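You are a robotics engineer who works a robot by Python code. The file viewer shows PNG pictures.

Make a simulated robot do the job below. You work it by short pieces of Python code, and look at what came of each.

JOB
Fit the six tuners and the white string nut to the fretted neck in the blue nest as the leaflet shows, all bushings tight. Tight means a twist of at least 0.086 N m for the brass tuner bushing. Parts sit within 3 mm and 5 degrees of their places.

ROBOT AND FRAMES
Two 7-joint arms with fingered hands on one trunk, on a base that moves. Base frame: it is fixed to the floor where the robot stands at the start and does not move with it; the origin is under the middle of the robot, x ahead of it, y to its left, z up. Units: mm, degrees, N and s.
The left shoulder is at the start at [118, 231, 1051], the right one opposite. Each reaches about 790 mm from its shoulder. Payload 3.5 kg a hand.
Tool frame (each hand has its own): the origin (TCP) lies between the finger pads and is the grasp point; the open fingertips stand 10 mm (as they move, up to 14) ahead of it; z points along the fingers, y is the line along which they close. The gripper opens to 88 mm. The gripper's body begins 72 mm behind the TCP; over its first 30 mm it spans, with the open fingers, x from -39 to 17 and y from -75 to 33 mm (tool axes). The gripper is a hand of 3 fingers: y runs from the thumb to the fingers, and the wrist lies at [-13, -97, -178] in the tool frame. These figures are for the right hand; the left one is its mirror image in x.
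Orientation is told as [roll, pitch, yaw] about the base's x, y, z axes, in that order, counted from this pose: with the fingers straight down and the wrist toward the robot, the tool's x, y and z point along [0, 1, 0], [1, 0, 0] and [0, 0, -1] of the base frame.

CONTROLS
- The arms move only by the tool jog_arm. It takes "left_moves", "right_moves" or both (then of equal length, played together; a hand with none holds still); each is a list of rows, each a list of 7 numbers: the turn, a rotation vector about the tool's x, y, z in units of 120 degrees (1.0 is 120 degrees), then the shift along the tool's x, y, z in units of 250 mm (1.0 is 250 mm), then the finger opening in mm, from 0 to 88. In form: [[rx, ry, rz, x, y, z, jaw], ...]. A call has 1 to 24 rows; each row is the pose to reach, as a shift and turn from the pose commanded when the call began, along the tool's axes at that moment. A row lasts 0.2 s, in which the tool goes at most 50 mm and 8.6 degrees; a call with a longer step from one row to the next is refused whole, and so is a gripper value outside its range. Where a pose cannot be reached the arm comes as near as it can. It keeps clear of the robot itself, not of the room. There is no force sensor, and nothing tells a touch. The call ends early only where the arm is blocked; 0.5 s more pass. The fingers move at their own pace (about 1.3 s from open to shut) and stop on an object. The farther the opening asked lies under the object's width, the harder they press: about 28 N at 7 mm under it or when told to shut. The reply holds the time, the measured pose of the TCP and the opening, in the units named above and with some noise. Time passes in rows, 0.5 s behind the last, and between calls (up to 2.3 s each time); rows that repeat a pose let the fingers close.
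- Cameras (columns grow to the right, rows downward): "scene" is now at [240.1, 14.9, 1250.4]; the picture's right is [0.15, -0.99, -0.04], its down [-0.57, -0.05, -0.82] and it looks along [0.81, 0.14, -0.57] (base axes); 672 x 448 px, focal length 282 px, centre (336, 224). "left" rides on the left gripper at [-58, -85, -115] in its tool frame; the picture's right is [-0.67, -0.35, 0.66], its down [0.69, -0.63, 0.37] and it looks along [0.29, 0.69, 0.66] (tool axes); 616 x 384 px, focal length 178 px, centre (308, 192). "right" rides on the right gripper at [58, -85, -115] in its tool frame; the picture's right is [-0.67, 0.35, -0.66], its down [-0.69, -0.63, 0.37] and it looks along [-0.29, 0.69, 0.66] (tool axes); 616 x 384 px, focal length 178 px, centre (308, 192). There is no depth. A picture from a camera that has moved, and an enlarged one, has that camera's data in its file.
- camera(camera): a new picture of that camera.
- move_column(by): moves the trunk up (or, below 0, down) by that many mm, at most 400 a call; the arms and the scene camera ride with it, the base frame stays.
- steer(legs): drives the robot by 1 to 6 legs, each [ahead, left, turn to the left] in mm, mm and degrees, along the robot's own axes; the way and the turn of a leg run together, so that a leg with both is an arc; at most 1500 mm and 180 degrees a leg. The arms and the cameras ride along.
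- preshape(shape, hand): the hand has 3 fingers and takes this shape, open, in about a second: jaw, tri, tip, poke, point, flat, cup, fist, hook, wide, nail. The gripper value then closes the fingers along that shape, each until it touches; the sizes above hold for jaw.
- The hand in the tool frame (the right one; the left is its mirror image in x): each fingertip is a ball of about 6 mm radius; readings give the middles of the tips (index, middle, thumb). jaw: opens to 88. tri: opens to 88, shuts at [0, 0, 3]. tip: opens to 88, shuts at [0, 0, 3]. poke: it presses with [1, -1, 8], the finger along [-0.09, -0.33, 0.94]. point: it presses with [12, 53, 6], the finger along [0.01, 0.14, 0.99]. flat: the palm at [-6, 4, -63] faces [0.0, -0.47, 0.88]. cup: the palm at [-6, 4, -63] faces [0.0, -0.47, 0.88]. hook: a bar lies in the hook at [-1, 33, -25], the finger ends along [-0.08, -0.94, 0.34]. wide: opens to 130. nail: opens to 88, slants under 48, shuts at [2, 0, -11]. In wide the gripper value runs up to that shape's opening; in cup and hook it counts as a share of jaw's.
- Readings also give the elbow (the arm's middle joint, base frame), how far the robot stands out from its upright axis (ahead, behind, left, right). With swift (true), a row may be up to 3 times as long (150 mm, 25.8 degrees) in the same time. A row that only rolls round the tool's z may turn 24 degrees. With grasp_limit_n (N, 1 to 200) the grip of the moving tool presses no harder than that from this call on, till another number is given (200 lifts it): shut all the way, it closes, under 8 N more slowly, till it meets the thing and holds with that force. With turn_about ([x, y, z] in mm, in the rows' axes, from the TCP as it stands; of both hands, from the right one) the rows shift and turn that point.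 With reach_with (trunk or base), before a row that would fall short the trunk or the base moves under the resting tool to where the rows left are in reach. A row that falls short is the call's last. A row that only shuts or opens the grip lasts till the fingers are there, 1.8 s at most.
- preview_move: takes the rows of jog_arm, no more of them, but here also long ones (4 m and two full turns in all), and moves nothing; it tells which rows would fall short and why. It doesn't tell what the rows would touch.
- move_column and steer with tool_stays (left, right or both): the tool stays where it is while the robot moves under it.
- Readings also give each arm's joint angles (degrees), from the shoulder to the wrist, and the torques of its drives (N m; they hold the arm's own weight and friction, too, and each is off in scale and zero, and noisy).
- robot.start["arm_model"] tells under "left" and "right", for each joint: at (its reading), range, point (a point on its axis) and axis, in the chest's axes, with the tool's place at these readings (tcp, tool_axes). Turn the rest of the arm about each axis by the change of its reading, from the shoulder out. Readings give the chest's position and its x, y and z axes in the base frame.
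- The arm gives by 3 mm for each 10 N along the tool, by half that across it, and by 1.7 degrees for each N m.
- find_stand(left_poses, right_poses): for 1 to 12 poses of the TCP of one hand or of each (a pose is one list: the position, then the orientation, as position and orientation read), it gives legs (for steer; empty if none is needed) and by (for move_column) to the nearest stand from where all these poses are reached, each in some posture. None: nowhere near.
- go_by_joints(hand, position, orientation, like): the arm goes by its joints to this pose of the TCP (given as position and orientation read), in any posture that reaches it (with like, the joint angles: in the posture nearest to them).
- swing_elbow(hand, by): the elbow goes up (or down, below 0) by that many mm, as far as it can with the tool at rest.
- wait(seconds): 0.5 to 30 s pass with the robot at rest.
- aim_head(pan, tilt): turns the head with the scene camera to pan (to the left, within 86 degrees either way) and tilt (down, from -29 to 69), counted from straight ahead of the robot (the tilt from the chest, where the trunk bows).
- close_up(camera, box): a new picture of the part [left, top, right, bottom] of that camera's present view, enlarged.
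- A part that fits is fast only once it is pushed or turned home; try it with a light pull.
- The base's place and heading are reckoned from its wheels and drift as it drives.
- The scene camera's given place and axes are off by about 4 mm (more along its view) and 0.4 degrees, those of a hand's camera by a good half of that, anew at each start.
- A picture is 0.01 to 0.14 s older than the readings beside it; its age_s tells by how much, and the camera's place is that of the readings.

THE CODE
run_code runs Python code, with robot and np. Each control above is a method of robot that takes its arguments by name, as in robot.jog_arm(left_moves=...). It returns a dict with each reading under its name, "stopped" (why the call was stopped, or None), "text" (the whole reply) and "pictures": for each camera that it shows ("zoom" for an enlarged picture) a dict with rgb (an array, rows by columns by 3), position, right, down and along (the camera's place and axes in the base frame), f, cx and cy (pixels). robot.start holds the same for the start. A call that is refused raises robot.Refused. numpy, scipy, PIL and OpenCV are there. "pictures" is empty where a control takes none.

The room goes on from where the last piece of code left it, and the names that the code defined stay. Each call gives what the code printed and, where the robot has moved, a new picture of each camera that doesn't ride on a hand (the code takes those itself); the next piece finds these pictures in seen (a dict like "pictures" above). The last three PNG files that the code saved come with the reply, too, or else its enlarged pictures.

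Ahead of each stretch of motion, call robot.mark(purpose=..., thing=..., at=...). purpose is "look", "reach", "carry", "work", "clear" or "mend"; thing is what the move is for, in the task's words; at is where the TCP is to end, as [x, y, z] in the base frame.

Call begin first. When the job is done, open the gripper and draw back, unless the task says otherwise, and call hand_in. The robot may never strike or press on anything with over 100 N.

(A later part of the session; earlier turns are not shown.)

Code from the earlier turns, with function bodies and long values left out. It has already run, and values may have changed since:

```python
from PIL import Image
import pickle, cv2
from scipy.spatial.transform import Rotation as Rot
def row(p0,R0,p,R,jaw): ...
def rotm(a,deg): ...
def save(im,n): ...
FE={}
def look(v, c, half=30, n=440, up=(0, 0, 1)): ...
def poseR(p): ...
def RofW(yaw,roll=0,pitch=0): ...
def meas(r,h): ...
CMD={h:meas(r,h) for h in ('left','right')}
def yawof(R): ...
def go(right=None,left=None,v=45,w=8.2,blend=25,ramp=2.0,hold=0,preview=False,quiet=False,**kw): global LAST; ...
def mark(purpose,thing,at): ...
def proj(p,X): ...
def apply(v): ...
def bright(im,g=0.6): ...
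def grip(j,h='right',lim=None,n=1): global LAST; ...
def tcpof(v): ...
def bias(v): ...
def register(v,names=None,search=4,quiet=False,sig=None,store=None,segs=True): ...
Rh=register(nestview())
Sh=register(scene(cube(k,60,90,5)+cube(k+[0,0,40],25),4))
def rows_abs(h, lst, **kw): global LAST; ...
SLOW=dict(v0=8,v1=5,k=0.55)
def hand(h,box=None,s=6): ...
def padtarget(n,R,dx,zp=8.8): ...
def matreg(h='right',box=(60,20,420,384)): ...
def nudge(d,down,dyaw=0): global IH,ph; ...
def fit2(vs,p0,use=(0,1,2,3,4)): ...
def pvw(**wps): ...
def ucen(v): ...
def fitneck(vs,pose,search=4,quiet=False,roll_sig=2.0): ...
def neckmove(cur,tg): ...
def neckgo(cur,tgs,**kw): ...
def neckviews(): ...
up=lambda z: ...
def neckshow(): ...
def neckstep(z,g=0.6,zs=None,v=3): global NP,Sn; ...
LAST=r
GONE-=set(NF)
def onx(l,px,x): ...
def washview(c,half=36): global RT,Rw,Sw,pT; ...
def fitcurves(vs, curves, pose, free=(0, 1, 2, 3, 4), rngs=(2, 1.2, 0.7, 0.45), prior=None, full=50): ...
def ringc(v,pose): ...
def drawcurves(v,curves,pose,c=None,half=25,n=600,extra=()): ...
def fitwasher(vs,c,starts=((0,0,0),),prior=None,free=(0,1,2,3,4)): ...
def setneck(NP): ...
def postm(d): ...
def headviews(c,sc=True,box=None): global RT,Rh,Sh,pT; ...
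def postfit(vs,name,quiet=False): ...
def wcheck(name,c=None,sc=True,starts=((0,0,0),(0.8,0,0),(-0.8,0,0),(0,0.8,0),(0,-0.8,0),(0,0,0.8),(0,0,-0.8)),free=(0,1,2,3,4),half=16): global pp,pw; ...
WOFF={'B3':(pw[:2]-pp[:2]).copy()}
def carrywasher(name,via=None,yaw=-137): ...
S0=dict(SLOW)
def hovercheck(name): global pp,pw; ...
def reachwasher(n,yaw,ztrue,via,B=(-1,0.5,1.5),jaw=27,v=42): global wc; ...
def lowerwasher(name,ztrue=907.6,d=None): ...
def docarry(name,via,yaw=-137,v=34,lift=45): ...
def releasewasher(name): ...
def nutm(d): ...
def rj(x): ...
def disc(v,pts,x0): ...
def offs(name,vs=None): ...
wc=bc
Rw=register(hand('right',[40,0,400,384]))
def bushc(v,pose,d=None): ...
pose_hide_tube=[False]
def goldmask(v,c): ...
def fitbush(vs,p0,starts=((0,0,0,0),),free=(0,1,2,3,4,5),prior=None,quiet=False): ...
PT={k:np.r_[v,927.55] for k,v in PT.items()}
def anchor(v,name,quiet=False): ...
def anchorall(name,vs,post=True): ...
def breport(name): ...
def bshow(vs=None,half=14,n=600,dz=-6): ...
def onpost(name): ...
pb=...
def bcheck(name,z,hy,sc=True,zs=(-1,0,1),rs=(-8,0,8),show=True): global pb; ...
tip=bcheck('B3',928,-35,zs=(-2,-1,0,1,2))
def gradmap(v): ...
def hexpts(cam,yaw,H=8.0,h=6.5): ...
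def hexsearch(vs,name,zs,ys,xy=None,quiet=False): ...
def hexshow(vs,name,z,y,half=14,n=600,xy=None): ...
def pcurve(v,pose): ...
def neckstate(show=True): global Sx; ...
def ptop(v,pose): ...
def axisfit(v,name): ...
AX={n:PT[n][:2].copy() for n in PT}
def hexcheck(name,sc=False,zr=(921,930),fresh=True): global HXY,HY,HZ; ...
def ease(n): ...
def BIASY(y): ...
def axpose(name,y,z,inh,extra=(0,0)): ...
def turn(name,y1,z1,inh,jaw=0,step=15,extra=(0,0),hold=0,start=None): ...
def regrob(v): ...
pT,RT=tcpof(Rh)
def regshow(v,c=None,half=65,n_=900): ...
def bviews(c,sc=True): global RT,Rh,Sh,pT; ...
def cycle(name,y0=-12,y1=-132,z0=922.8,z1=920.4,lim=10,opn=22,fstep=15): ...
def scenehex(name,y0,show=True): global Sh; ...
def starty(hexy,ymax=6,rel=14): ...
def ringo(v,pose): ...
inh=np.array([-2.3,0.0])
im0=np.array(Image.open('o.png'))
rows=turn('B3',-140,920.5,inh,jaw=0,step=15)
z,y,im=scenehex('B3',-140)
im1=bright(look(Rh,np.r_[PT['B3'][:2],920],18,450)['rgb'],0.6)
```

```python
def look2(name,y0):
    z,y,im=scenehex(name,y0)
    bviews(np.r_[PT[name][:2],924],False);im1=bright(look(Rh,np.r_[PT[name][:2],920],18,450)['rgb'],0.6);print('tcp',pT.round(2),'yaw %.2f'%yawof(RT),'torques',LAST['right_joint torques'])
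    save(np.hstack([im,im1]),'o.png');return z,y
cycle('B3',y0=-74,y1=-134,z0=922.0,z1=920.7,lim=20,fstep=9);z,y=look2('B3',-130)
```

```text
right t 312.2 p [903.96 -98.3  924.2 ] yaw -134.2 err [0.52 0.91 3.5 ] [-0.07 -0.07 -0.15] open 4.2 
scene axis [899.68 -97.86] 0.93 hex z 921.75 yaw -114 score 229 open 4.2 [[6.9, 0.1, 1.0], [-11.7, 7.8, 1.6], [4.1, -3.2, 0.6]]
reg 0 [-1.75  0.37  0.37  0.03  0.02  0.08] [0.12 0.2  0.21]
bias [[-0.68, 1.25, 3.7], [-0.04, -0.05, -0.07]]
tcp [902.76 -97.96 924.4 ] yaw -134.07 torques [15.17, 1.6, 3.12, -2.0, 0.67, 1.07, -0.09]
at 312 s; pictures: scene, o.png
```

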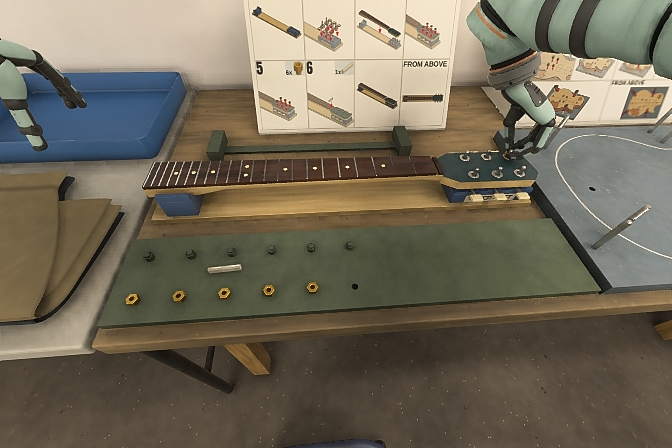

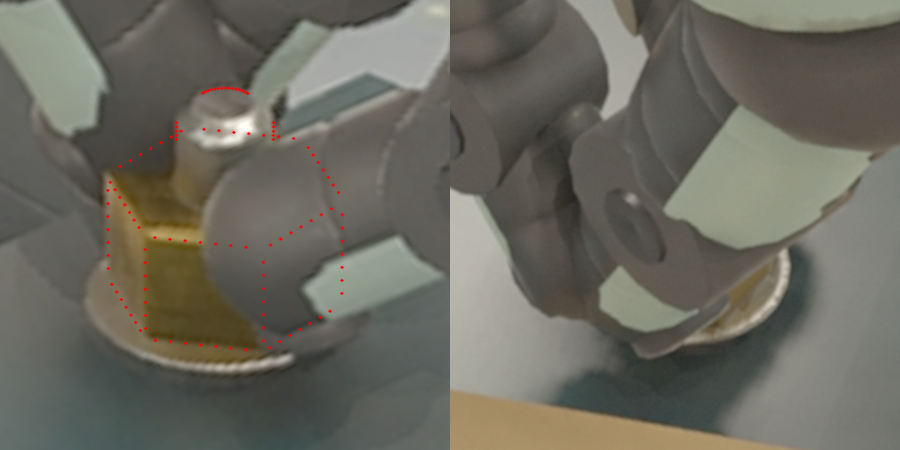

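```python
p0=CMD['right'][0].copy()
grip(22)
def hexfree(v,name,y0,zr=(921,926)):
    # hex placed by its own lateral fit; returns hex top above washer top seen in this view, and lateral washer offset
    xy,s_=axisfit(v,name);d=np.r_[v['position'][:2]-xy,0];d/=np.linalg.norm(d);r_=np.array([-d[1],d[0],0]);best=None
    for s in np.arange(-1.2,1.21,0.15):
        z,y,out=hexsearch([v],name,np.arange(zr[0],zr[1],0.1),np.arange(-30,30,2.0)+y0,xy=xy+s*r_[:2],quiet=True)
        if best is None or out[0][3]>best[0]: best=(out[0][3],s,z,y)
    _,s,z,y=best;xy2=xy+s*r_[:2]
    z,y,out=hexsearch([v],name,np.arange(z-0.3,z+0.3,0.03),np.arange(-3,3,0.5)+y,xy=xy2,quiet=True)
    ws=[fitcurves([v],ringo,np.r_[xy2+k*d[:2],z-8.3,0,0,0],free=(0,1),rngs=(0.9,0.6,0.4)) for k in (-0.8,0,0.8)];w,sw=max(ws,key=lambda x:x[1][0])
    el=(v['position'][2]-w[2])/np.linalg.norm(v['position'][:2]-xy2);o=np.r_[w[:2]-xy2,0]
    c=np.r_[xy2,z];lv=look(v,c+[0,0,-3],12,520);im=bright(lv['rgb'],0.6);P,_=hexpts(v['position']-c,y)
    for q in proj(lv,np.r_[P[::2]+c,ringo(v,w)[0][::2]+w[:3]]): cv2.circle(im,(int(q[0]*8-4),int(q[1]*8-4)),7,(255,0,0),-1,cv2.LINE_AA,3)
    return dict(xy=xy2,z=z,y=y,score=out[0][3],lat=o@r_,tow=o@d,d=d,r=r_,el=el,im=im,sw=sw,s=s)
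def gapcheck(name,y0):
    bviews(np.r_[PT[name][:2],924],True);F=[hexfree(v,name,y0) for v in (Sh,Rh)]
    o=np.linalg.solve(np.array([f['r'][:2] for f in F]),[f['lat'] for f in F])
    for f,v in zip(F,(Sh,Rh)): print(v['cam'],'axis',f['xy'].round(2),'z %.2f yaw %.1f score %d'%(f['z'],f['y'],f['score']),'head top over washer %.2f'%(8.3+(f['tow']-o@f['d'][:2])*f['el']),f['sw'])
    print('washer off',o.round(2),'tcp',pT.round(2),'axis in tool',(RT.T@(np.r_[F[1]['xy'],F[1]['z']]-pT)).round(2))
    save(np.hstack([f['im'] for f in F]),'o.png');return F
F=gapcheck('B3',-130)
```

```text
right t 313.5 p [901.61 -98.24 922.8 ] yaw -134.0 err [-1.83  0.97  2.1 ] [-0.    0.14  0.05] open 22.4 
[[7.1, 17.2, 5.2], [-7.0, 16.6, 2.8], [0.2, -18.0, 2.6]]
reg 0 [-0.72  0.04  0.06 -0.02 -0.02 -0.04] [0.15 0.2  0.24]
bias [[-1.84, 1.3, 1.8], [-0.02, 0.12, 0.01]]
scene axis [899.69 -97.75] z 921.93 yaw -111.5 score 735 head top over washer 8.14 [1.0]
right axis [899.32 -97.01] z 922.73 yaw -114.0 score 725 head top over washer 8.33 [0.59]
washer off [-0.31  0.47] tcp [901.6  -97.91 922.5 ] axis in tool [-2.26  0.94 -0.23]
at 313 s; pictures: scene, o.png
```

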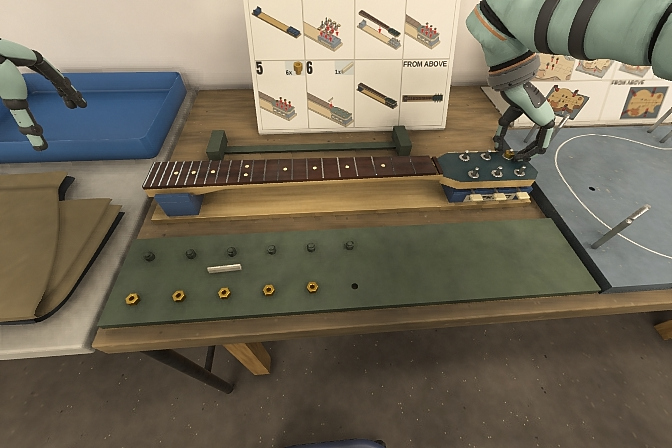

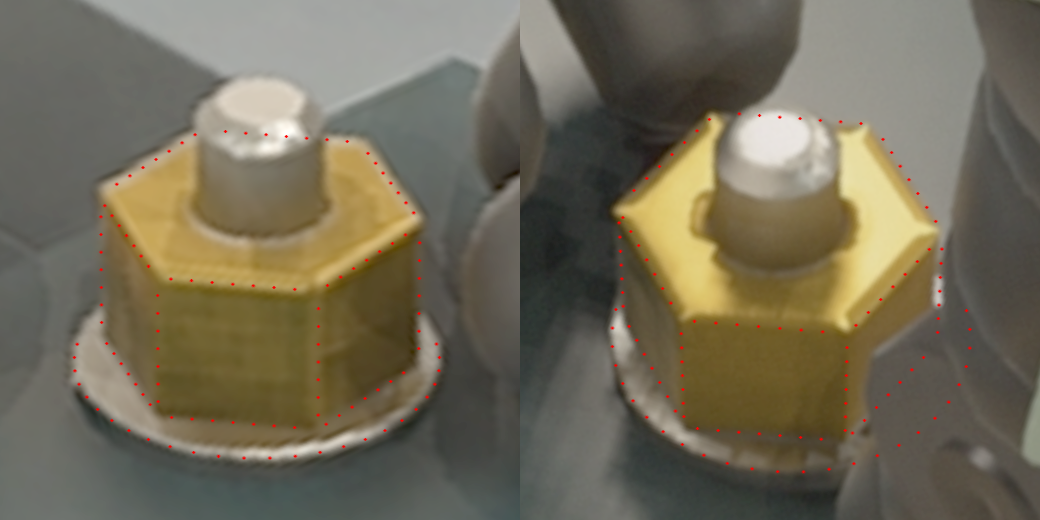

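```python
AX['B3']=np.array([899.6,-97.4]);inh=np.array([-1.8,0.0])
def BIASY(y): return np.array([np.interp(y,[-165,-150,-137,-40,5],[0.2,-1.7,-2.1,-1.6,-1.1]),np.interp(y,[-165,-137,-40,5],[1.0,0.7,0.7,0.6]),0])
rows=turn('B3',-97,921.2,inh,jaw=22,step=20)
mark('work','brass tuner bushing',rows[-1][0])
rows_abs('right',rows)
grip(0,lim=14)
bviews(np.r_[PT['B3'][:2],924],False);imA=bright(look(Rh,np.r_[PT['B3'][:2],920],18,450)['rgb'],0.6);print('tcp',pT.round(2),'axis in tool',(RT.T@(np.r_[AX['B3'],922.3]-pT)).round(2),LAST['right_joint torques'])
z,y,imB=scenehex('B3',-112)
rows=turn('B3',-145,920.5,inh,jaw=0,step=9)
rows_abs('right',rows)
z,y=look2('B3',-135)
save(np.vstack([np.hstack([imB,imA]),np.array(Image.open('o.png'))]),'o.png')
```

```text
right t 314.3 p [900.53 -96.31 923.2 ] yaw -96.7 err [-2.75  2.01  2.  ] [-0.08  0.21  0.35] open 22.3 
right t 315.8 p [901.06 -96.41 923.1 ] yaw -96.9 err [-2.22  1.91  1.9 ] [0.02 0.2  0.15] open 4.8 
[[6.9, 6.5, 2.9], [-8.1, 10.0, 3.6], [0.9, -8.9, 2.5]]
reg 0 [-0.78 -0.35 -0.66  0.06 -0.   -0.01] [0.11 0.21 0.23]
bias [[-1.71, 1.27, 0.85], [0.08, 0.2, 0.14]]
tcp [901.57 -97.05 922.05] axis in tool [-1.92  0.59 -0.24] [17.77, 1.62, 5.05, -2.66, -0.15, 0.37, 0.01]
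scene axis [899.79 -97.74] 0.91 hex z 921.65 yaw -110 score 376 open 4.8 [[6.9, 6.5, 2.9], [-8.1, 10.0, 3.6], [0.9, -8.9, 2.5]]
right t 318.1 p [902.11 -99.26 922.4 ] yaw -144.7 err [-0.37  0.4   1.9 ] [0.13 0.34 0.35] open 4.4 
scene axis [899.73 -97.92] 0.89 hex z 921.65 yaw -129 score 369 open 4.4 [[7.2, 3.2, 1.5], [-6.7, 10.4, 4.0], [-1.9, -8.6, 3.1]]
reg 0 [-0.93  0.8   0.02  0.04  0.07  0.04] [0.13 0.22 0.15]
bias [[-0.67, 0.54, 2.21], [0.17, 0.41, 0.39]]
tcp [901.82 -99.12 922.71] yaw -144.61 torques [18.94, 2.82, 2.37, -3.82, -0.47, 0.23, 0.13]
at 318 s; pictures: scene, o.png
```

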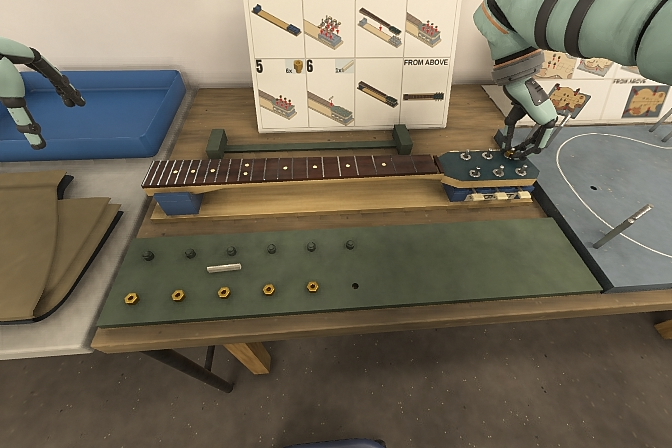

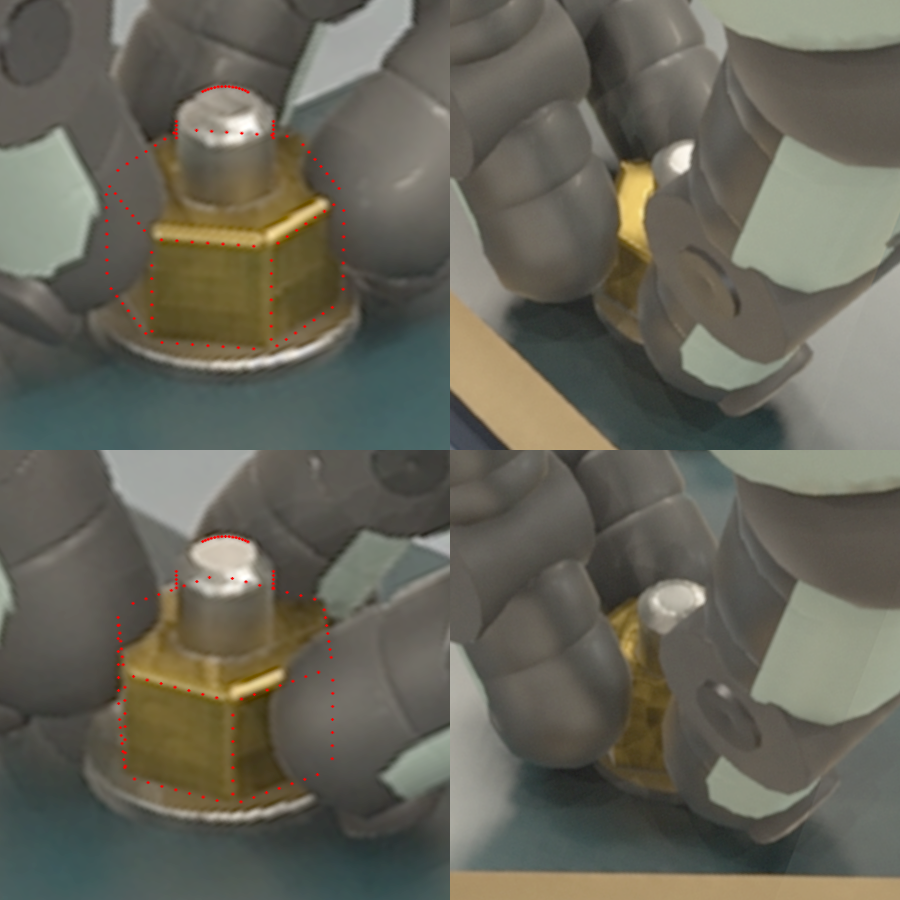

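```python
grip(22)
z,y,im0=scenehex('B3',-129)
inh=np.array([-2.0,0.0])
rows=turn('B3',y+60+10,921.6,inh,jaw=22,step=23)
mark('work','brass tuner bushing',rows[-1][0])
rows_abs('right',rows)
grip(0,lim=20)
bviews(np.r_[PT['B3'][:2],924],False);imA=bright(look(Rh,np.r_[PT['B3'][:2],920],18,450)['rgb'],0.6);print('tcp',pT.round(2),'axis in tool',(RT.T@(np.r_[AX['B3'],922.3]-pT)).round(2),LAST['right_joint torques'])
rows=turn('B3',y+60+10-45,920.8,inh,jaw=0,step=9)
rows_abs('right',rows)
z,y=look2('B3',-80)
save(np.vstack([np.hstack([im0,imA]),np.array(Image.open('o.png'))]),'o.png')
```

```text
right t 319.6 p [ 901.73 -100.97  921.5 ] yaw -144.8 err [-0.76 -1.31  1.  ] [0.19 0.25 0.25] open 20.8 
[[7.5, 17.3, 4.0], [-6.9, 16.6, 2.8], [-0.5, -18.2, 2.9]]
scene axis [899.71 -97.76] 0.88 hex z 921.95 yaw -129 score 934 open 20.8 [[7.5, 17.3, 4.0], [-6.9, 16.6, 2.8], [-0.5, -18.2, 2.9]]
right t 321.8 p [900.73 -97.39 921.9 ] yaw -59.1 err [-2.28 -0.32  0.3 ] [ 0.17  0.1  -0.05] open 20.5 
right t 323.3 p [901.47 -96.43 923.6 ] yaw -59.1 err [-1.54  0.64  2.  ] [ 0.09  0.05 -0.05] open 4.9 
[[5.8, 4.8, 2.8], [-8.0, 8.7, 3.0], [0.3, -7.9, 1.7]]
reg 0 [-0.03  0.02 -1.08 -0.06 -0.02  0.15] [0.17 0.16 0.13]
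bias [[-0.97, 0.85, 0.56], [0.02, 0.03, 0.1]]
tcp [902.04 -96.22 922.16] axis in tool [-2.7  -0.25 -0.14] [14.68, 0.8, 5.85, -3.03, -0.62, 0.31, -0.06]
right t 325.2 p [901.6  -97.12 925.  ] yaw -104.0 err [-1.87  1.46  4.2 ] [-0.07  0.12 -0.05] open 2.7 
scene axis [901.13 -99.09] 0.38 hex z 921.00 yaw -74 score 383 open 2.7 [[6.3, -2.3, -0.5], [-7.6, 10.5, 3.9], [-4.2, -3.2, 0.3]]
reg 0 [-0.67 -0.15 -1.41  0.04 -0.02 -0.06] [0.1  0.21 0.25]
bias [[-1.43, 1.25, 3.08], [-0.03, 0.1, -0.11]]
tcp [902.04 -97.33 923.88] yaw -104.11 torques [14.86, 1.75, 3.75, -1.75, 0.1, 0.5, -0.1]
at 325 s; pictures: scene, o.png
```

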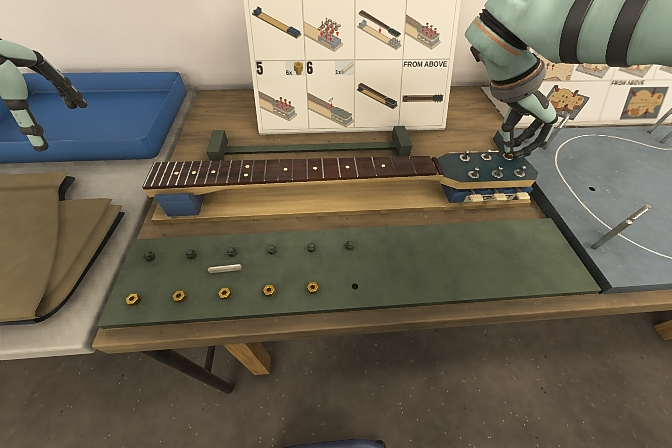

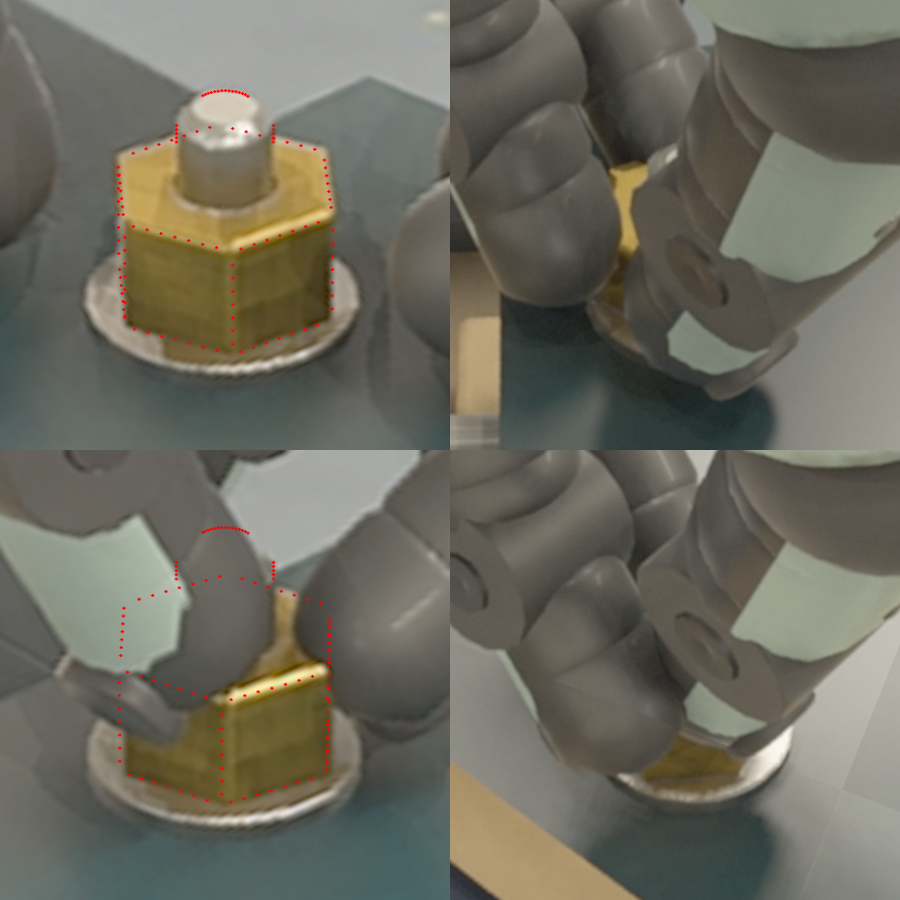

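```python
mark('clear','brass tuner bushing',CMD['right'][0]+[0,0,35])
grip(24)
F=gapcheck('B3',-75);HEXY={'B3':F[0]['y']}
neckstate(False);print(LAST['right_joint torques'])
```

```text
right t 326.3 p [902.9  -99.11 924.  ] yaw -103.9 err [-0.57 -0.53  3.2 ] [-0.07  0.12  0.15] open 24.2 
[[7.7, 19.2, 4.3], [-8.2, 17.6, 4.8], [-0.1, -18.8, 2.6]]
reg 0 [-1.83 -0.23 -1.11  0.02 -0.01 -0.07] [0.1  0.22 0.24]
bias [[-2.31, -0.11, 1.67], [-0.05, 0.11, 0.08]]
scene axis [899.75 -98.24] z 921.96 yaw -73.5 score 1005 head top over washer 8.02 [1.0]
right axis [899.6  -97.06] z 922.94 yaw -71.5 score 731 head top over washer 8.26 [0.6]
washer off [-0.4   0.81] tcp [901.16 -98.7  922.47] axis in tool [-1.91 -1.21 -0.47]
reg scene 3 0 / 0 dv [-0.11 -0.11  0.21 -0.    0.   -0.  ] med 0.005 0.000 sd [0.3  0.31 0.25]
B3 post [-0.86 -0.15] [0.72] washer [-0.99 -0.87] [0.42]
B2 post [-0.2  -1.76] [0.75] washer [-0.3  -0.25] [0.81]
B1 post [-0.09  0.56] [0.71] washer [0.09 0.06] [0.88]
F3 post [-0.54  0.26] [0.77] washer [ 0.04 -0.11] [0.82]
F2 post [-0.24  0.52] [0.84] washer [0.1  0.38] [0.86]
F1 post [-0.17  0.37] [0.86] washer [0.18 0.31] [0.86]
[17.71, 0.95, 4.64, -2.67, -0.38, -0.06, 0.01]
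at 326 s; pictures: scene, o.png
```

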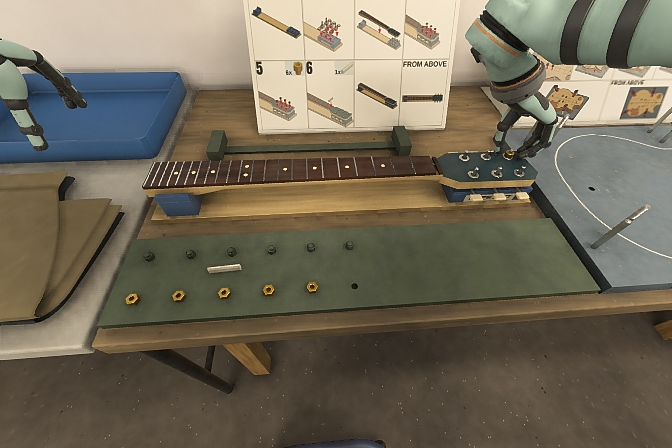

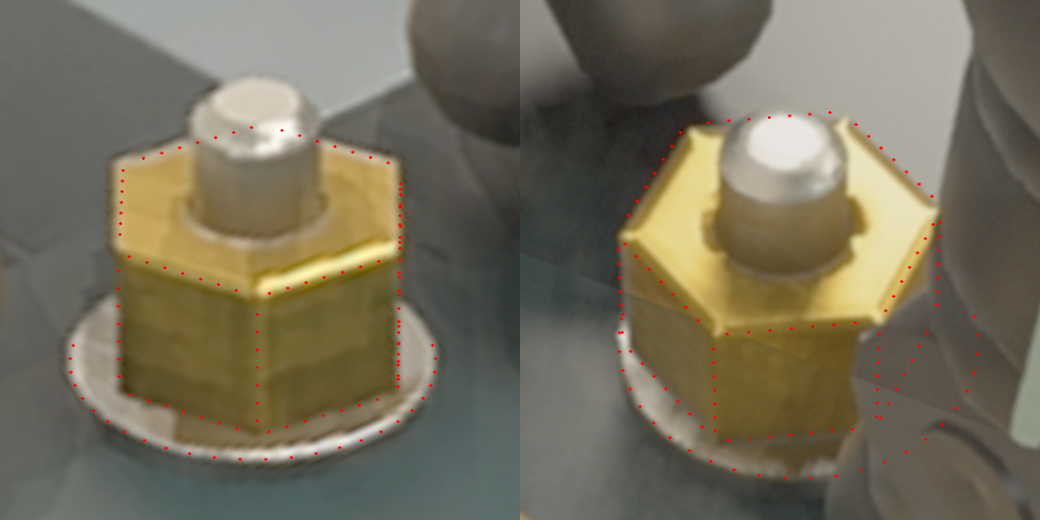

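```python
def reachbush(n,yaw,via,B=(-1.9,0.2,1.3),v=45,lift=38):
    global wc,Rw,pT,RT
    p0=CMD['right'][0].copy();wc=FE[n][1].copy();tc=np.r_[wc[:2],877.3]-np.array(B)
    wps=[(p0+[0,0,lift],None,26)]+[(np.array(a,float),b,26) for a,b in via]+[(tc+[0,0,30],yaw,26),(tc,yaw,26)]
    mark('reach','brass tuner bushing',tc)
    go(right=wps,v=v,blend=20,ramp=0.5)
    matlook()
def matlook():
    global Rw,pT,RT
    Rw=register(hand('right',[40,0,420,384]));pT,RT=tcpof(Rw);print('tcp',pT.round(2),'bias',bias(Rw)[0].round(2),'bushing in tool',(RT.T@(wc-pT)).round(2),LAST['right_fingertips'])
    save(bright(look(Rw,wc,26,600)['rgb'],0.6),'o.png')
reachbush('b5',-60,[((785,90,955),-82)])
```

```text
right t 329.7 p [691.97 255.01 876.9 ] yaw -60.0 err [-2.14  0.35  0.9 ] [ 0.05 -0.09  0.05] open 25.0 
reg right 5 79 / 80 dv [-0.02  0.01  0.63 -0.07 -0.02  0.03] med 0.021 0.016 sd [0.09 0.04 0.1 ]
tcp [692.41 255.04 878.17] bias [-1.7   0.38  2.17] bushing in tool [-0.26  0.05  2.88] [[7.7, 18.0, 3.2], [-7.8, 19.3, 3.6], [0.1, -20.7, 3.3]]
at 330 s; pictures: scene, o.png
```

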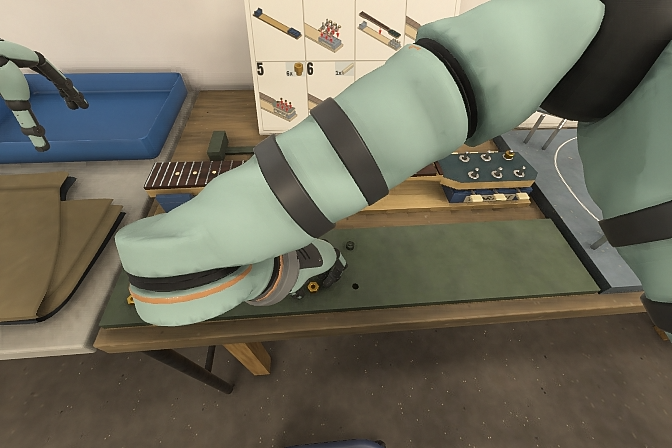

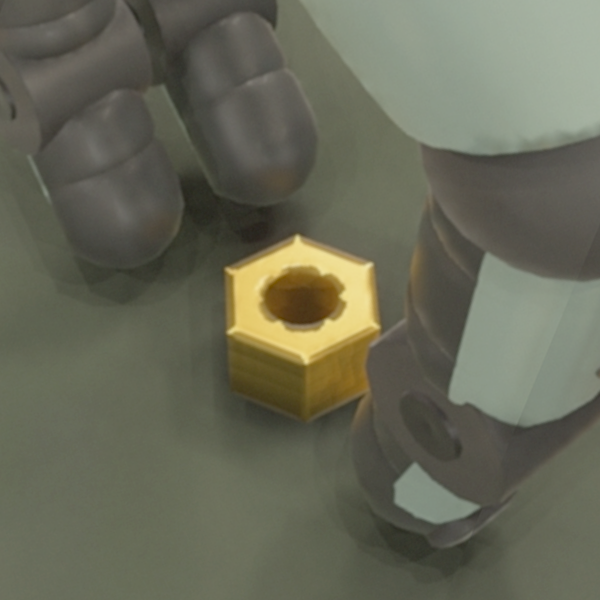

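```python
def gripbush(n,d=(0,0)):
    p=CMD['right'][0]+np.r_[d,876.9-pT[2]]
    mark('reach','brass tuner bushing',p)
    rows_abs('right',[(p,None,22),(p,None,0)],grasp_limit_n=10);print(LAST['right_fingertips']);GONE.add(n)
def carrybush(name,via,ys=0,v=40):
    p0=CMD['right'][0].copy()
    tc=np.r_[PT[name][:2],950.0]-RofW(ys)@np.array([-0.2,0.0,0])-np.array([-0.8,0.7,1.3])
    mark('carry','brass tuner bushing',tc-[0,0,26])
    wps=[(p0+[0,0,45],None,0)]+[(np.array(a,float),b,0) for a,b in via]+[(tc+[0,0,14],ys,0),(tc,ys,0)]
    SLOW['v0']=4
    try: go(right=wps,v=v,blend=15,ramp=0.5)
    finally: SLOW.update(S0)
    print(LAST['right_fingertips'])
def hoverbush(name):
    global pb,tip,WO
    c=meas(LAST,'right')[0];bviews(c)
    WO=[]
    for v in (Rh,Sh):
        d,w=anchor(v,name);WO.append(w[:2]-PT[name][:2]-d[:2]);v['position']=v['position']-d
    p,R=tcpof(Rh);c=p+R@np.array([-0.3,0.5,-0.5]);y=yawof(R);pose_hide_tube[0]=False
    pb=fitbush([Rh,Sh],np.r_[c,0,0,y],starts=[(a,b,z,r) for a,b in ((0,0),(1,0),(-1,0),(0,1),(0,-1)) for z in (-0.7,0.7) for r in (0,12,-12)])
    tip=breport(name);print('washer off',np.round(WO,2).tolist());bshow(half=24,n=650,dz=-17)
gripbush('b5')
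carrybush('B2',[((790,100,962),-35)])
hoverbush('B2')
```

```text
right t 331.3 p [690.69 255.28 876.5 ] yaw -60.0 err [-3.42  0.61  1.77] [ 0.05 -0.09  0.05] open 7.3 
[[8.3, 9.5, 2.4], [-7.5, 9.7, 2.7], [1.5, -10.4, 1.7]]
right t 335.1 p [899.28 -58.98 949.8 ] yaw 0.2 err [-1.32 -1.01  1.1 ] [-0.1  -0.2   0.15] open 4.9 
[[8.1, 9.6, 3.6], [-7.2, 7.9, 3.4], [0.8, -8.1, 1.9]]
reg 0 [ 0.71 -0.27 -0.33 -0.04  0.08 -0.01] [0.17 0.2  0.16]
bias [[0.12, -0.77, 0.23], [-0.14, -0.12, 0.14]]
right post [-0.56 -0.08] [0.64] washer [-0.31  0.03] [0.88] stored [0.11 0.23]
scene post [ 0.53 -0.54] [0.84] washer [-0.21  0.23] [0.85] stored [0.11 0.23]
bush [903.62 -58.25 946.76   4.43   8.27   7.9 ] [0.8, 0.67] 105.9
bush [903.58 -58.29 946.73   2.66   8.6   -3.01] [0.75, 0.65] 104.2
bush [903.59 -58.29 946.73   2.67   8.67  -2.83] [0.75, 0.64] 103.3
top [903.62 -58.25 946.76] tilt [4.4 8.3] hexyaw 7.9 | tip [901.33 -57.4  931.96] tip-post [1.53 0.07 4.41] | inhand [0.41 2.34 2.17] rel yaw 7.8
washer off [[0.25, 0.11], [-0.73, 0.77]]
at 335 s; pictures: scene, o.png
```

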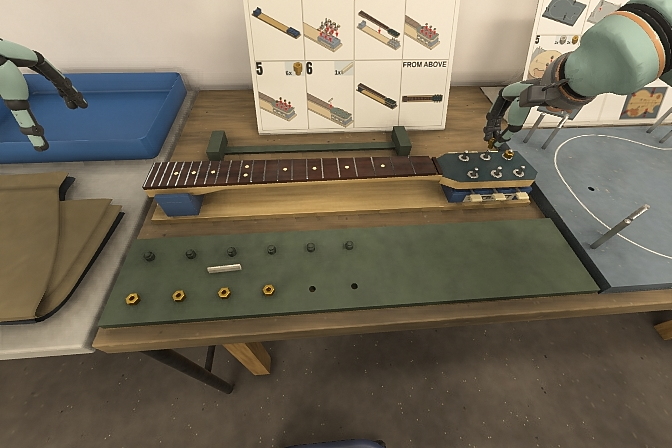

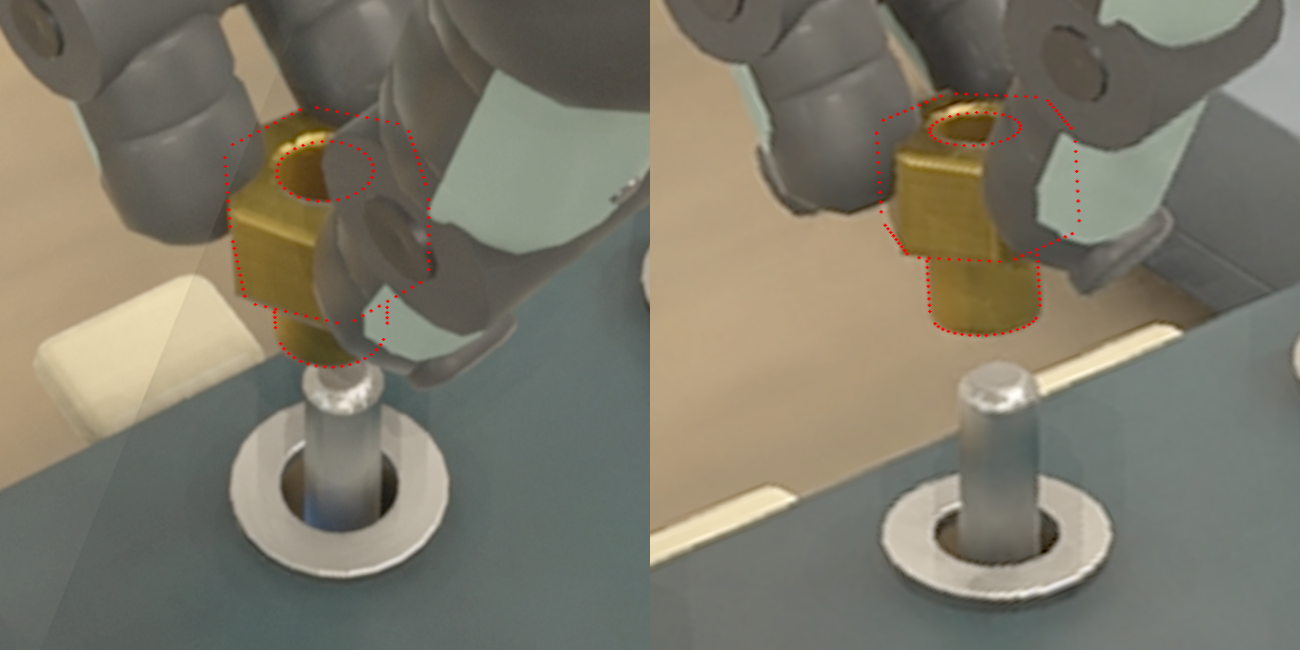

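```python
def alignbush(name,dz,gain=0.85,lat=1.0):
    # pose that stands the bushing upright with its tube end on the post's axis, dz above the post tip
    p,R=tcpof(Rh);ax=poseR(pb)[:,2];w=np.cross(ax,[0,0,1.]);Rc=Rot.from_rotvec(w*gain).as_matrix()
    t_new=np.r_[tip[:2]+(PT[name][:2]-tip[:2])*lat,PT[name][2]+dz]
    p_new=t_new+Rc@(p-tip)
    return CMD['right'][0]+(p_new-p),Rc@CMD['right'][1]
p1,R1_=alignbush('B2',3.0,lat=0.8);p0,R0=CMD['right']
mid=Rot.from_rotvec(Rot.from_matrix(R1_@R0.T).as_rotvec()*0.5).as_matrix()@R0
rows_abs('right',[((p0+p1)/2,mid,0),(p1,R1_,0)])
def hoverbush(name,init=None):
    global pb,tip,WO
    c=meas(LAST,'right')[0];bviews(c)
    WO=[]
    for v in (Rh,Sh):
        d,w=anchor(v,name);dw=np.r_[w[:2]-PT[name][:2]-WOFF[name],0];WO.append(w[:2]-PT[name][:2]-d[:2])
        v['position']=v['position']-(d if v['cam']=='scene' else 0.5*(d+dw))
    p,R=tcpof(Rh);c=p+R@(np.array([-0.3,0.8,0.3]) if init is None else init);y=yawof(R);pose_hide_tube[0]=False
    pb=fitbush([Rh,Sh],np.r_[c,0,0,y],starts=[(a,b,z,r) for a,b in ((0,0),(1,0),(-1,0),(0,1),(0,-1)) for z in (-0.9,0.9) for r in (0,12,-12)])
    tip=breport(name);print('washer off',np.round(WO,2).tolist());bshow(half=24,n=650,dz=-17)
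hoverbush('B2',np.array([0.4,2.3,2.1]))
```

```text
right t 335.9 p [896.6  -58.27 948.4 ] yaw 0.2 err [-0.58 -1.06  1.22] [-0.21 -0.07 -0.06] open 4.9 
reg 0 [ 0.76  0.29 -0.08 -0.06  0.13  0.01] [0.13 0.21 0.17]
bias [[0.44, -0.45, 1.15], [-0.28, 0.06, -0.05]]
right post [-1.38  0.49] [0.72] washer [-0.25  0.09] [0.88] stored [0.11 0.23]
scene post [ 0.94 -0.88] [0.74] washer [-0.24  0.22] [0.87] stored [0.11 0.23]
bush [903.21 -58.78 944.19   0.1    5.3   -5.89] [0.5, 0.67] 91.6
bush [903.21 -58.66 944.25  -0.15   5.38  -4.26] [0.54, 0.65] 90.4
bush [903.34 -58.93 944.07  -0.12   4.99  -7.93] [0.55, 0.66] 89.0
top [903.21 -58.78 944.19] tilt [0.1 5.3] hexyaw -5.9 | tip [901.83 -58.61 929.26] tip-post [ 2.03 -1.14  1.71] | inhand [-0.7   4.15  4.75] rel yaw -6.1
washer off [[1.13, -0.41], [-1.18, 1.1]]
at 336 s; pictures: scene, o.png
```

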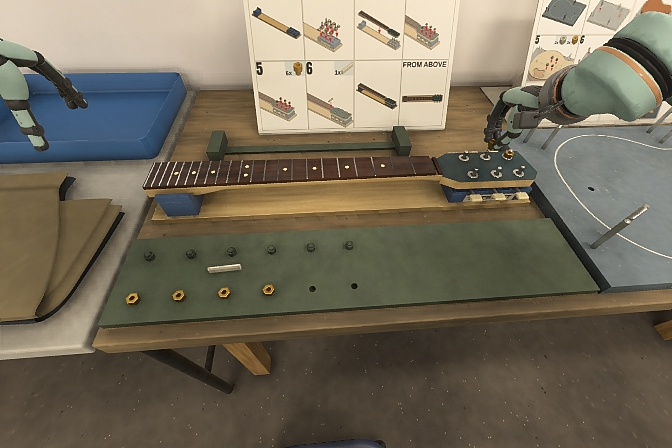

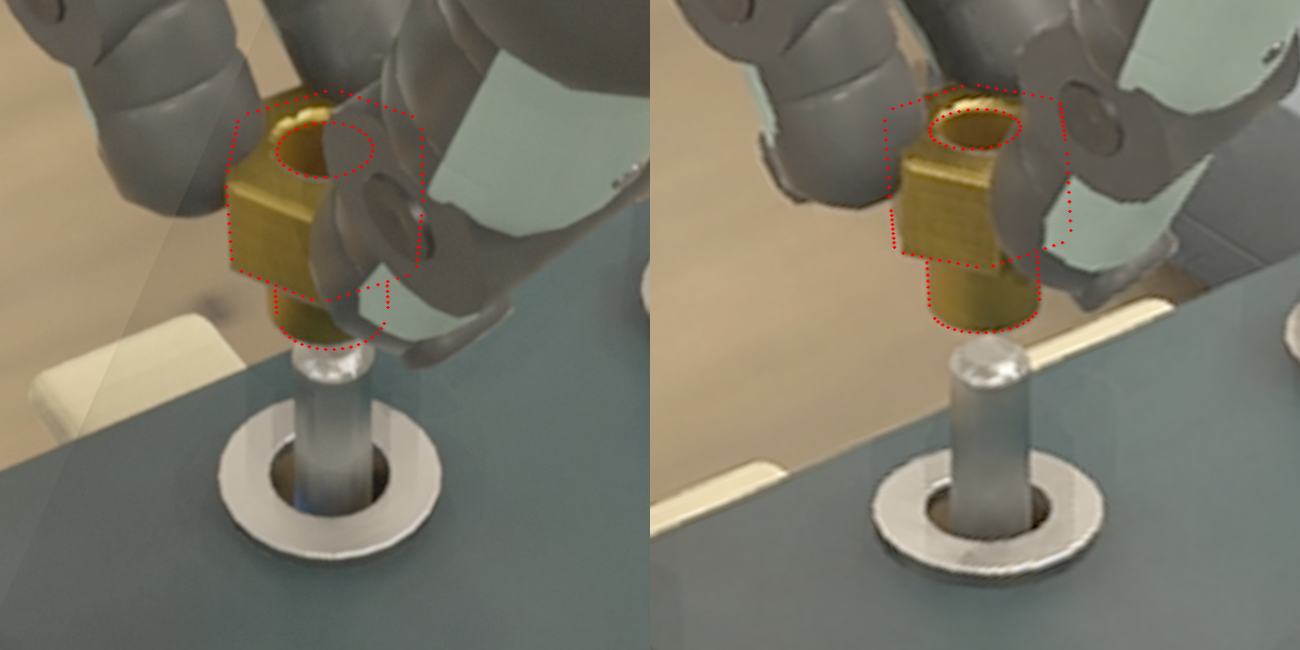

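```python
def psides(v,pose):
    cam=v['position']-pose[:3];a0=np.arctan2(cam[1],cam[0]);P=[];T=[]
    for sg in (1,-1):
        for z in np.arange(-11,-2.5,0.5):P.append([3*np.cos(a0+sg*np.pi/2),3*np.sin(a0+sg*np.pi/2),z]);T.append([0,0,1])
    return np.array(P,float),np.array(T,float)
def hoverbush(name,init=None,fresh=True):
    global pb,tip,WO
    if fresh: bviews(meas(LAST,'right')[0])
    W0=np.r_[PT[name][:2]+WOFF[name],914.35];lat=[]
    for v in (Rh,Sh):
        apply(v);w,sw=fitcurves([v],ringc,np.r_[W0,0,0,0],free=(0,1),rngs=(1.2,0.7,0.45));v['position']=v['position']-(w[:3]-W0)
        q,sc=fitcurves([v],psides,np.r_[PT[name],0,0,0],free=(0,1),rngs=(1.2,0.7,0.45),full=30)
        r_=np.cross(W0-v['position'],[0,0,1]);r_/=np.linalg.norm(r_);lat.append((r_[:2],(q[:3]-PT[name])@r_))
        print(v['cam'],'washer shift',(w[:2]-W0[:2]).round(2),sw,'post lateral %.2f'%lat[-1][1],sc,'right',r_[:2].round(2))
    p,R=tcpof(Rh);c=p+R@(np.array([-0.3,0.8,0.3]) if init is None else init);y=yawof(R);pose_hide_tube[0]=False
    pb=fitbush([Rh,Sh],np.r_[c,0,0,y],starts=[(a,b,z,r) for a,b in ((0,0),(1,0),(-1,0),(0,1),(0,-1)) for z in (-0.9,0.9) for r in (0,12,-12)])
    tip=breport(name);bshow(half=24,n=650,dz=-17)
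hoverbush('B2',np.array([0.2,1.8,1.5]),fresh=False)
```

```text
right washer shift [-0.36 -0.14] [0.88] post lateral -0.06 [0.6] right [-0.52 -0.86]
scene washer shift [-0.35 -0.  ] [0.87] post lateral -0.11 [0.61] right [-0.63 -0.78]
bush [899.47 -56.61 947.53   0.93   0.39  -0.77] [0.87, 0.74] 109.2
bush [899.49 -56.62 947.52   0.95   0.45  -0.74] [0.87, 0.74] 109.2
bush [899.47 -56.6  947.53   0.88   0.4   -0.69] [0.87, 0.74] 109.2
top [899.47 -56.61 947.53] tilt [0.9 0.4] hexyaw -0.8 | tip [899.37 -56.36 932.53] tip-post [-0.43  1.11  4.98] | inhand [0.96 1.38 0.94] rel yaw -0.9
at 336 s; pictures: o.png
```

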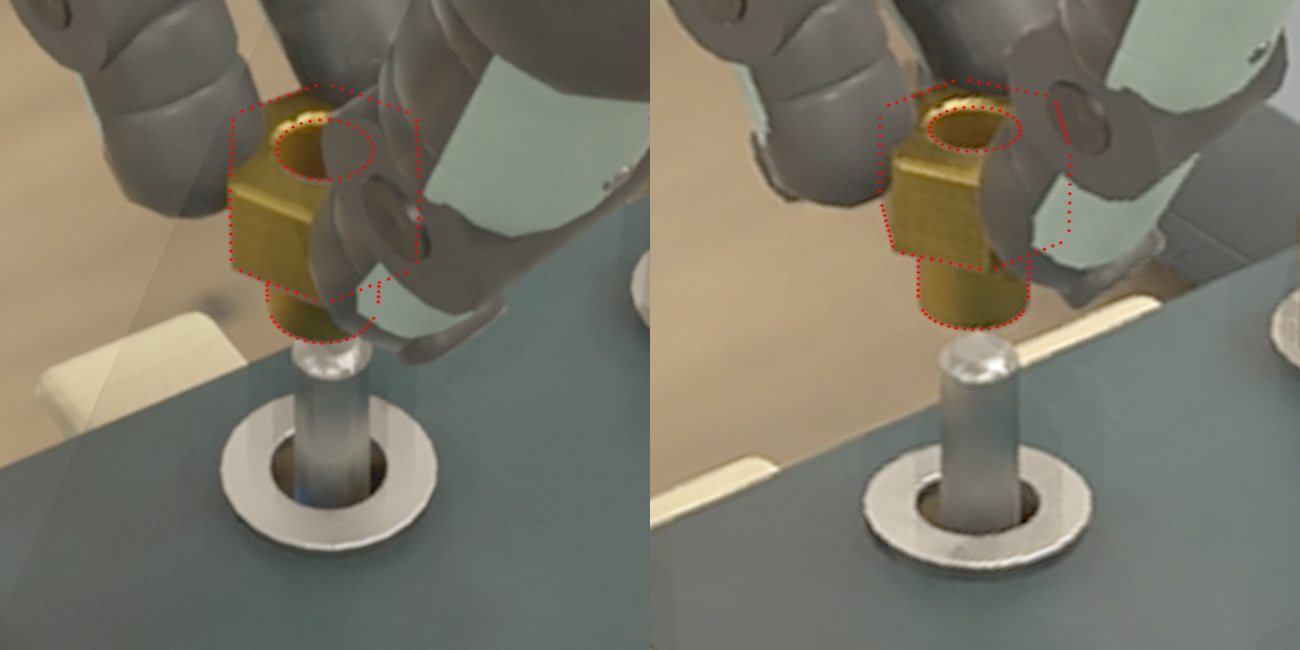

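```python
def insertbush(name,gain=0.75,zend=912.3):
    p0=CMD['right'][0].copy();d=np.r_[(PT[name][:2]-tip[:2])*gain,0];h=tip[2]-PT[name][2];L=tip[2]-zend
    zs=[z for z in np.arange(h-2.5,0.5,-4.5)[::-1]]+[h,h+3,h+7,h+10.5,L-2,L]
    mark('carry','brass tuner bushing',p0+d-[0,0,L+2])
    z0=bias(Rh)[0][2]
    rows_abs('right',[(p0+d+[0,0,-z],None,0) for z in zs])
    bviews(np.r_[PT[name][:2],927.],True);print('z bias change %.2f'%(bias(Rh)[0][2]-z0),'tcp',pT.round(2),LAST['right_fingertips'])
    save(np.hstack([bright(look(v,np.r_[PT[name][:2],921.],15,600)['rgb'],0.6) for v in (Rh,Sh)]),'o.png')
insertbush('B2')
```

```text
right t 337.8 p [896.14 -58.56 929.6 ] yaw 0.1 err [-1.36 -0.52  2.65] [-0.21  0.03 -0.06] open 5.0 
reg 0 [ 1.31 -0.18 -0.4  -0.06  0.14 -0.02] [0.11 0.19 0.17]
bias [[0.09, -0.52, 1.6], [-0.27, 0.17, -0.08]]
z bias change 0.45 tcp [897.59 -58.56 928.55] [[8.1, 9.6, 3.6], [-7.2, 7.9, 3.4], [0.8, -8.1, 1.9]]
at 338 s; pictures: scene, o.png
```

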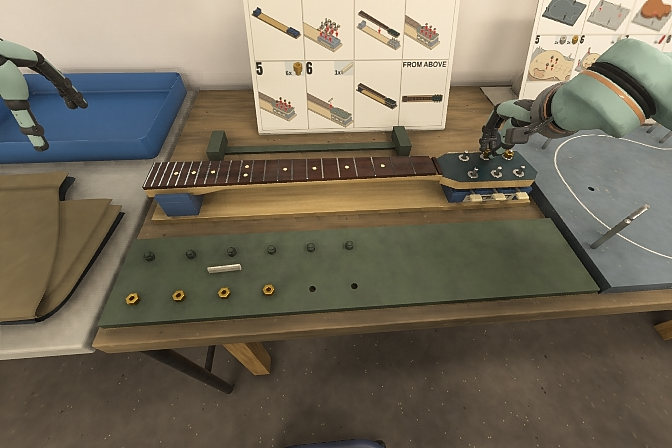

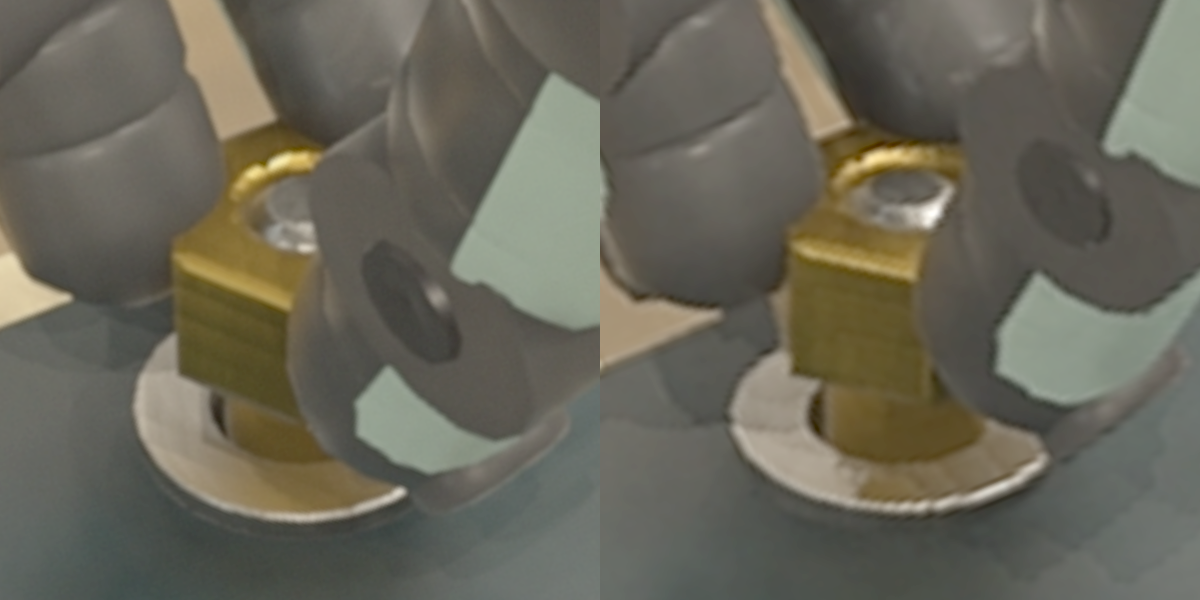

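```python
def firststroke(name,dy=-130,down=3.2,more=1.8,extra=(0,0)):
    p0,R0=CMD['right'];b0=bias(Rh)[0];pt=p0+b0;ax=np.r_[AX[name],0];y0=yawof(R0);rows=[]
    n=11;ts=np.r_[0.02,0.02+0.98*ease(n)]
    for k,t in enumerate(ts):
        Rz=rotm([0,0,1],dy*t);b=b0*(1-t)+t*np.r_[BIASY(y0+dy)[:2],b0[2]]
        p=ax+Rz@(pt-ax)-b+np.r_[extra,0]*max(0,1-2*t);p[2]=p0[2]-down*min(1,(k+1)/2)-more*t;rows.append((p,Rz@R0,0))
    pv=robot.preview_move(right_moves=[row(p0,R0,*r) for r in rows])['text'].split('\n')[0];print(pv)
    mark('work','brass tuner bushing',rows[-1][0])
    rows_abs('right',rows);print(LAST['right_joint angles'])
AX['B2']=np.array([899.5,-57.55])
firststroke('B2')
z,y,im=scenehex('B2',-130);save(im,'o.png');neckstate(False)
```

```text
every row is in reach
right t 340.6 p [901.21 -55.76 924.8 ] yaw -130.2 err [-0.81  0.38  2.85] [-0.16 -0.23 -0.39] open 5.7 
[124.3, 41.1, -126.6, 49.5, -126.5, 151.5, -96.3]
scene axis [900.18 -57.67] 0.9 hex z 924.35 yaw -125 score 202 open 5.7 [[7.8, 7.5, 5.0], [-6.8, 9.2, 2.5], [0.6, -8.1, 1.9]]
reg scene 3 0 / 0 dv [-0.04  0.03  0.13  0.01 -0.    0.01] med 0.005 0.000 sd [0.31 0.29 0.28]
B3 post [-0.38 -1.38] [0.38] washer [0.22 0.7 ] [0.31]
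B2 post [0.42 0.29] [0.54] washer [-0.19 -0.17] [0.35]
B1 post [-0.08  0.37] [0.68] washer [0.33 0.04] [0.85]
F3 post [-0.4   0.14] [0.78] washer [ 0.43 -0.07] [0.86]
F2 post [-0.09  0.39] [0.9] washer [0.4  0.36] [0.86]
F1 post [-0.05  0.29] [0.87] washer [0.42 0.32] [0.87]
at 341 s; pictures: scene, o.png
```

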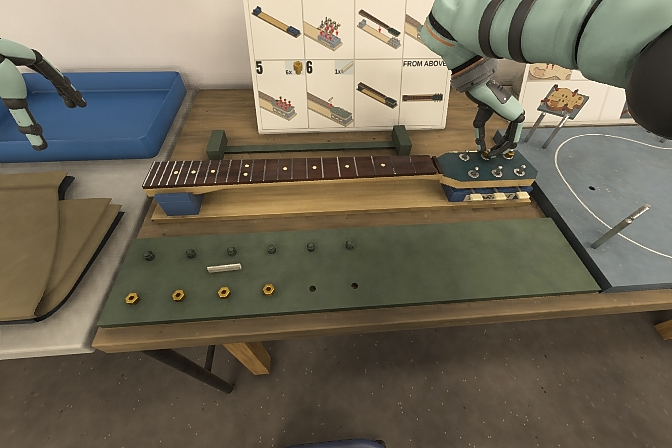

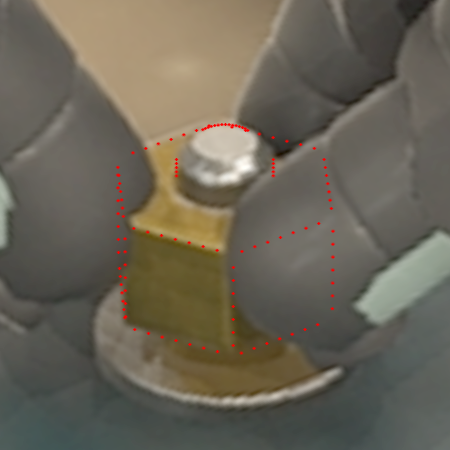

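```python
def cycle(name,y0=-12,y1=-132,z0=922.8,z1=920.4,lim=10,opn=21,fstep=15):
    p,R=CMD['right'];rows=[(p,R,opn)];start=(p,R)
    if R[2,2]>-0.9998:
        ya=yawof(R)+3;pu,Ru=axpose(name,ya,p[2]+0.8,inh);rows.append((pu,Ru,opn));start=(pu,Ru)
    r1=turn(name,y0,z0,inh,jaw=opn,step=23,start=start);rows+=r1+[(r1[-1][0],r1[-1][1],0)]
    r2=turn(name,y1,z1,inh,jaw=0,step=fstep,start=r1[-1][:2]);rows+=r2
    mark('work','brass tuner bushing',rows[-1][0])
    if len(rows)>24:
        k=len(rows)-len(r2);rows_abs('right',rows[:k],grasp_limit_n=lim);return rows_abs('right',rows[k:])
    return rows_abs('right',rows,grasp_limit_n=lim)
def starty(hexy,ymax=8,rel=-14):
    y=hexy-rel;y=y+60*np.floor((ymax+6-y)/60);return float(min(y,ymax))
def rundown(name,n,zstop=922.15,yend=-135,ymax=8):
    global z,y
    ims=[]
    for k in range(n):
        if z<zstop: print('near the seat');break
        y0=starty(y,ymax);z0=max(z-1.0,922.3);zp=z;yp=y
        cycle(name,y0=y0,y1=yend,z0=z0,z1=z0-2.0,lim=11 if z>922.7 else 13)
        z,y,im=scenehex(name,yend-8);ims.append(im);rel=y-yend
        print('  stroke from',y0,'rel',rel)
        if not(-28<rel<3) or z>zp+0.15 or z<zp-1.0 or LAST['right_opening']<2.5: print('look');break
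    if ims:
        while len(ims)%3: ims.append(ims[-1]*0)
        save(np.vstack([np.hstack(ims[i:i+3]) for i in range(0,len(ims),3)]),'o.png')
inh=np.array([-2.0,0.0])
rundown('B2',3)
```

```text
right t 347.4 p [902.86 -60.12 924.  ] yaw -135.1 err [-0.15 -0.46  2.65] [ 0.    0.   -0.05] open 7.0 
scene axis [899.96 -57.81] 0.92 hex z 924.05 yaw -143 score 309 open 7.0 [[7.0, 6.5, 3.4], [-7.4, 9.5, 2.8], [-0.1, -10.3, 1.6]]
  stroke from 8.0 rel -8.0
right t 353.6 p [902.12 -58.94 922.9 ] yaw -135.1 err [-0.88  0.72  1.85] [ 0.    0.   -0.15] open 8.1 
scene axis [900.21 -57.97] 0.9 hex z 923.80 yaw -125 score 349 open 8.1 [[7.2, 5.0, 1.5], [-7.9, 8.9, 3.1], [-1.2, -9.6, 2.6]]
  stroke from -9.0 rel 10.0
look
at 354 s; pictures: scene, o.png
```

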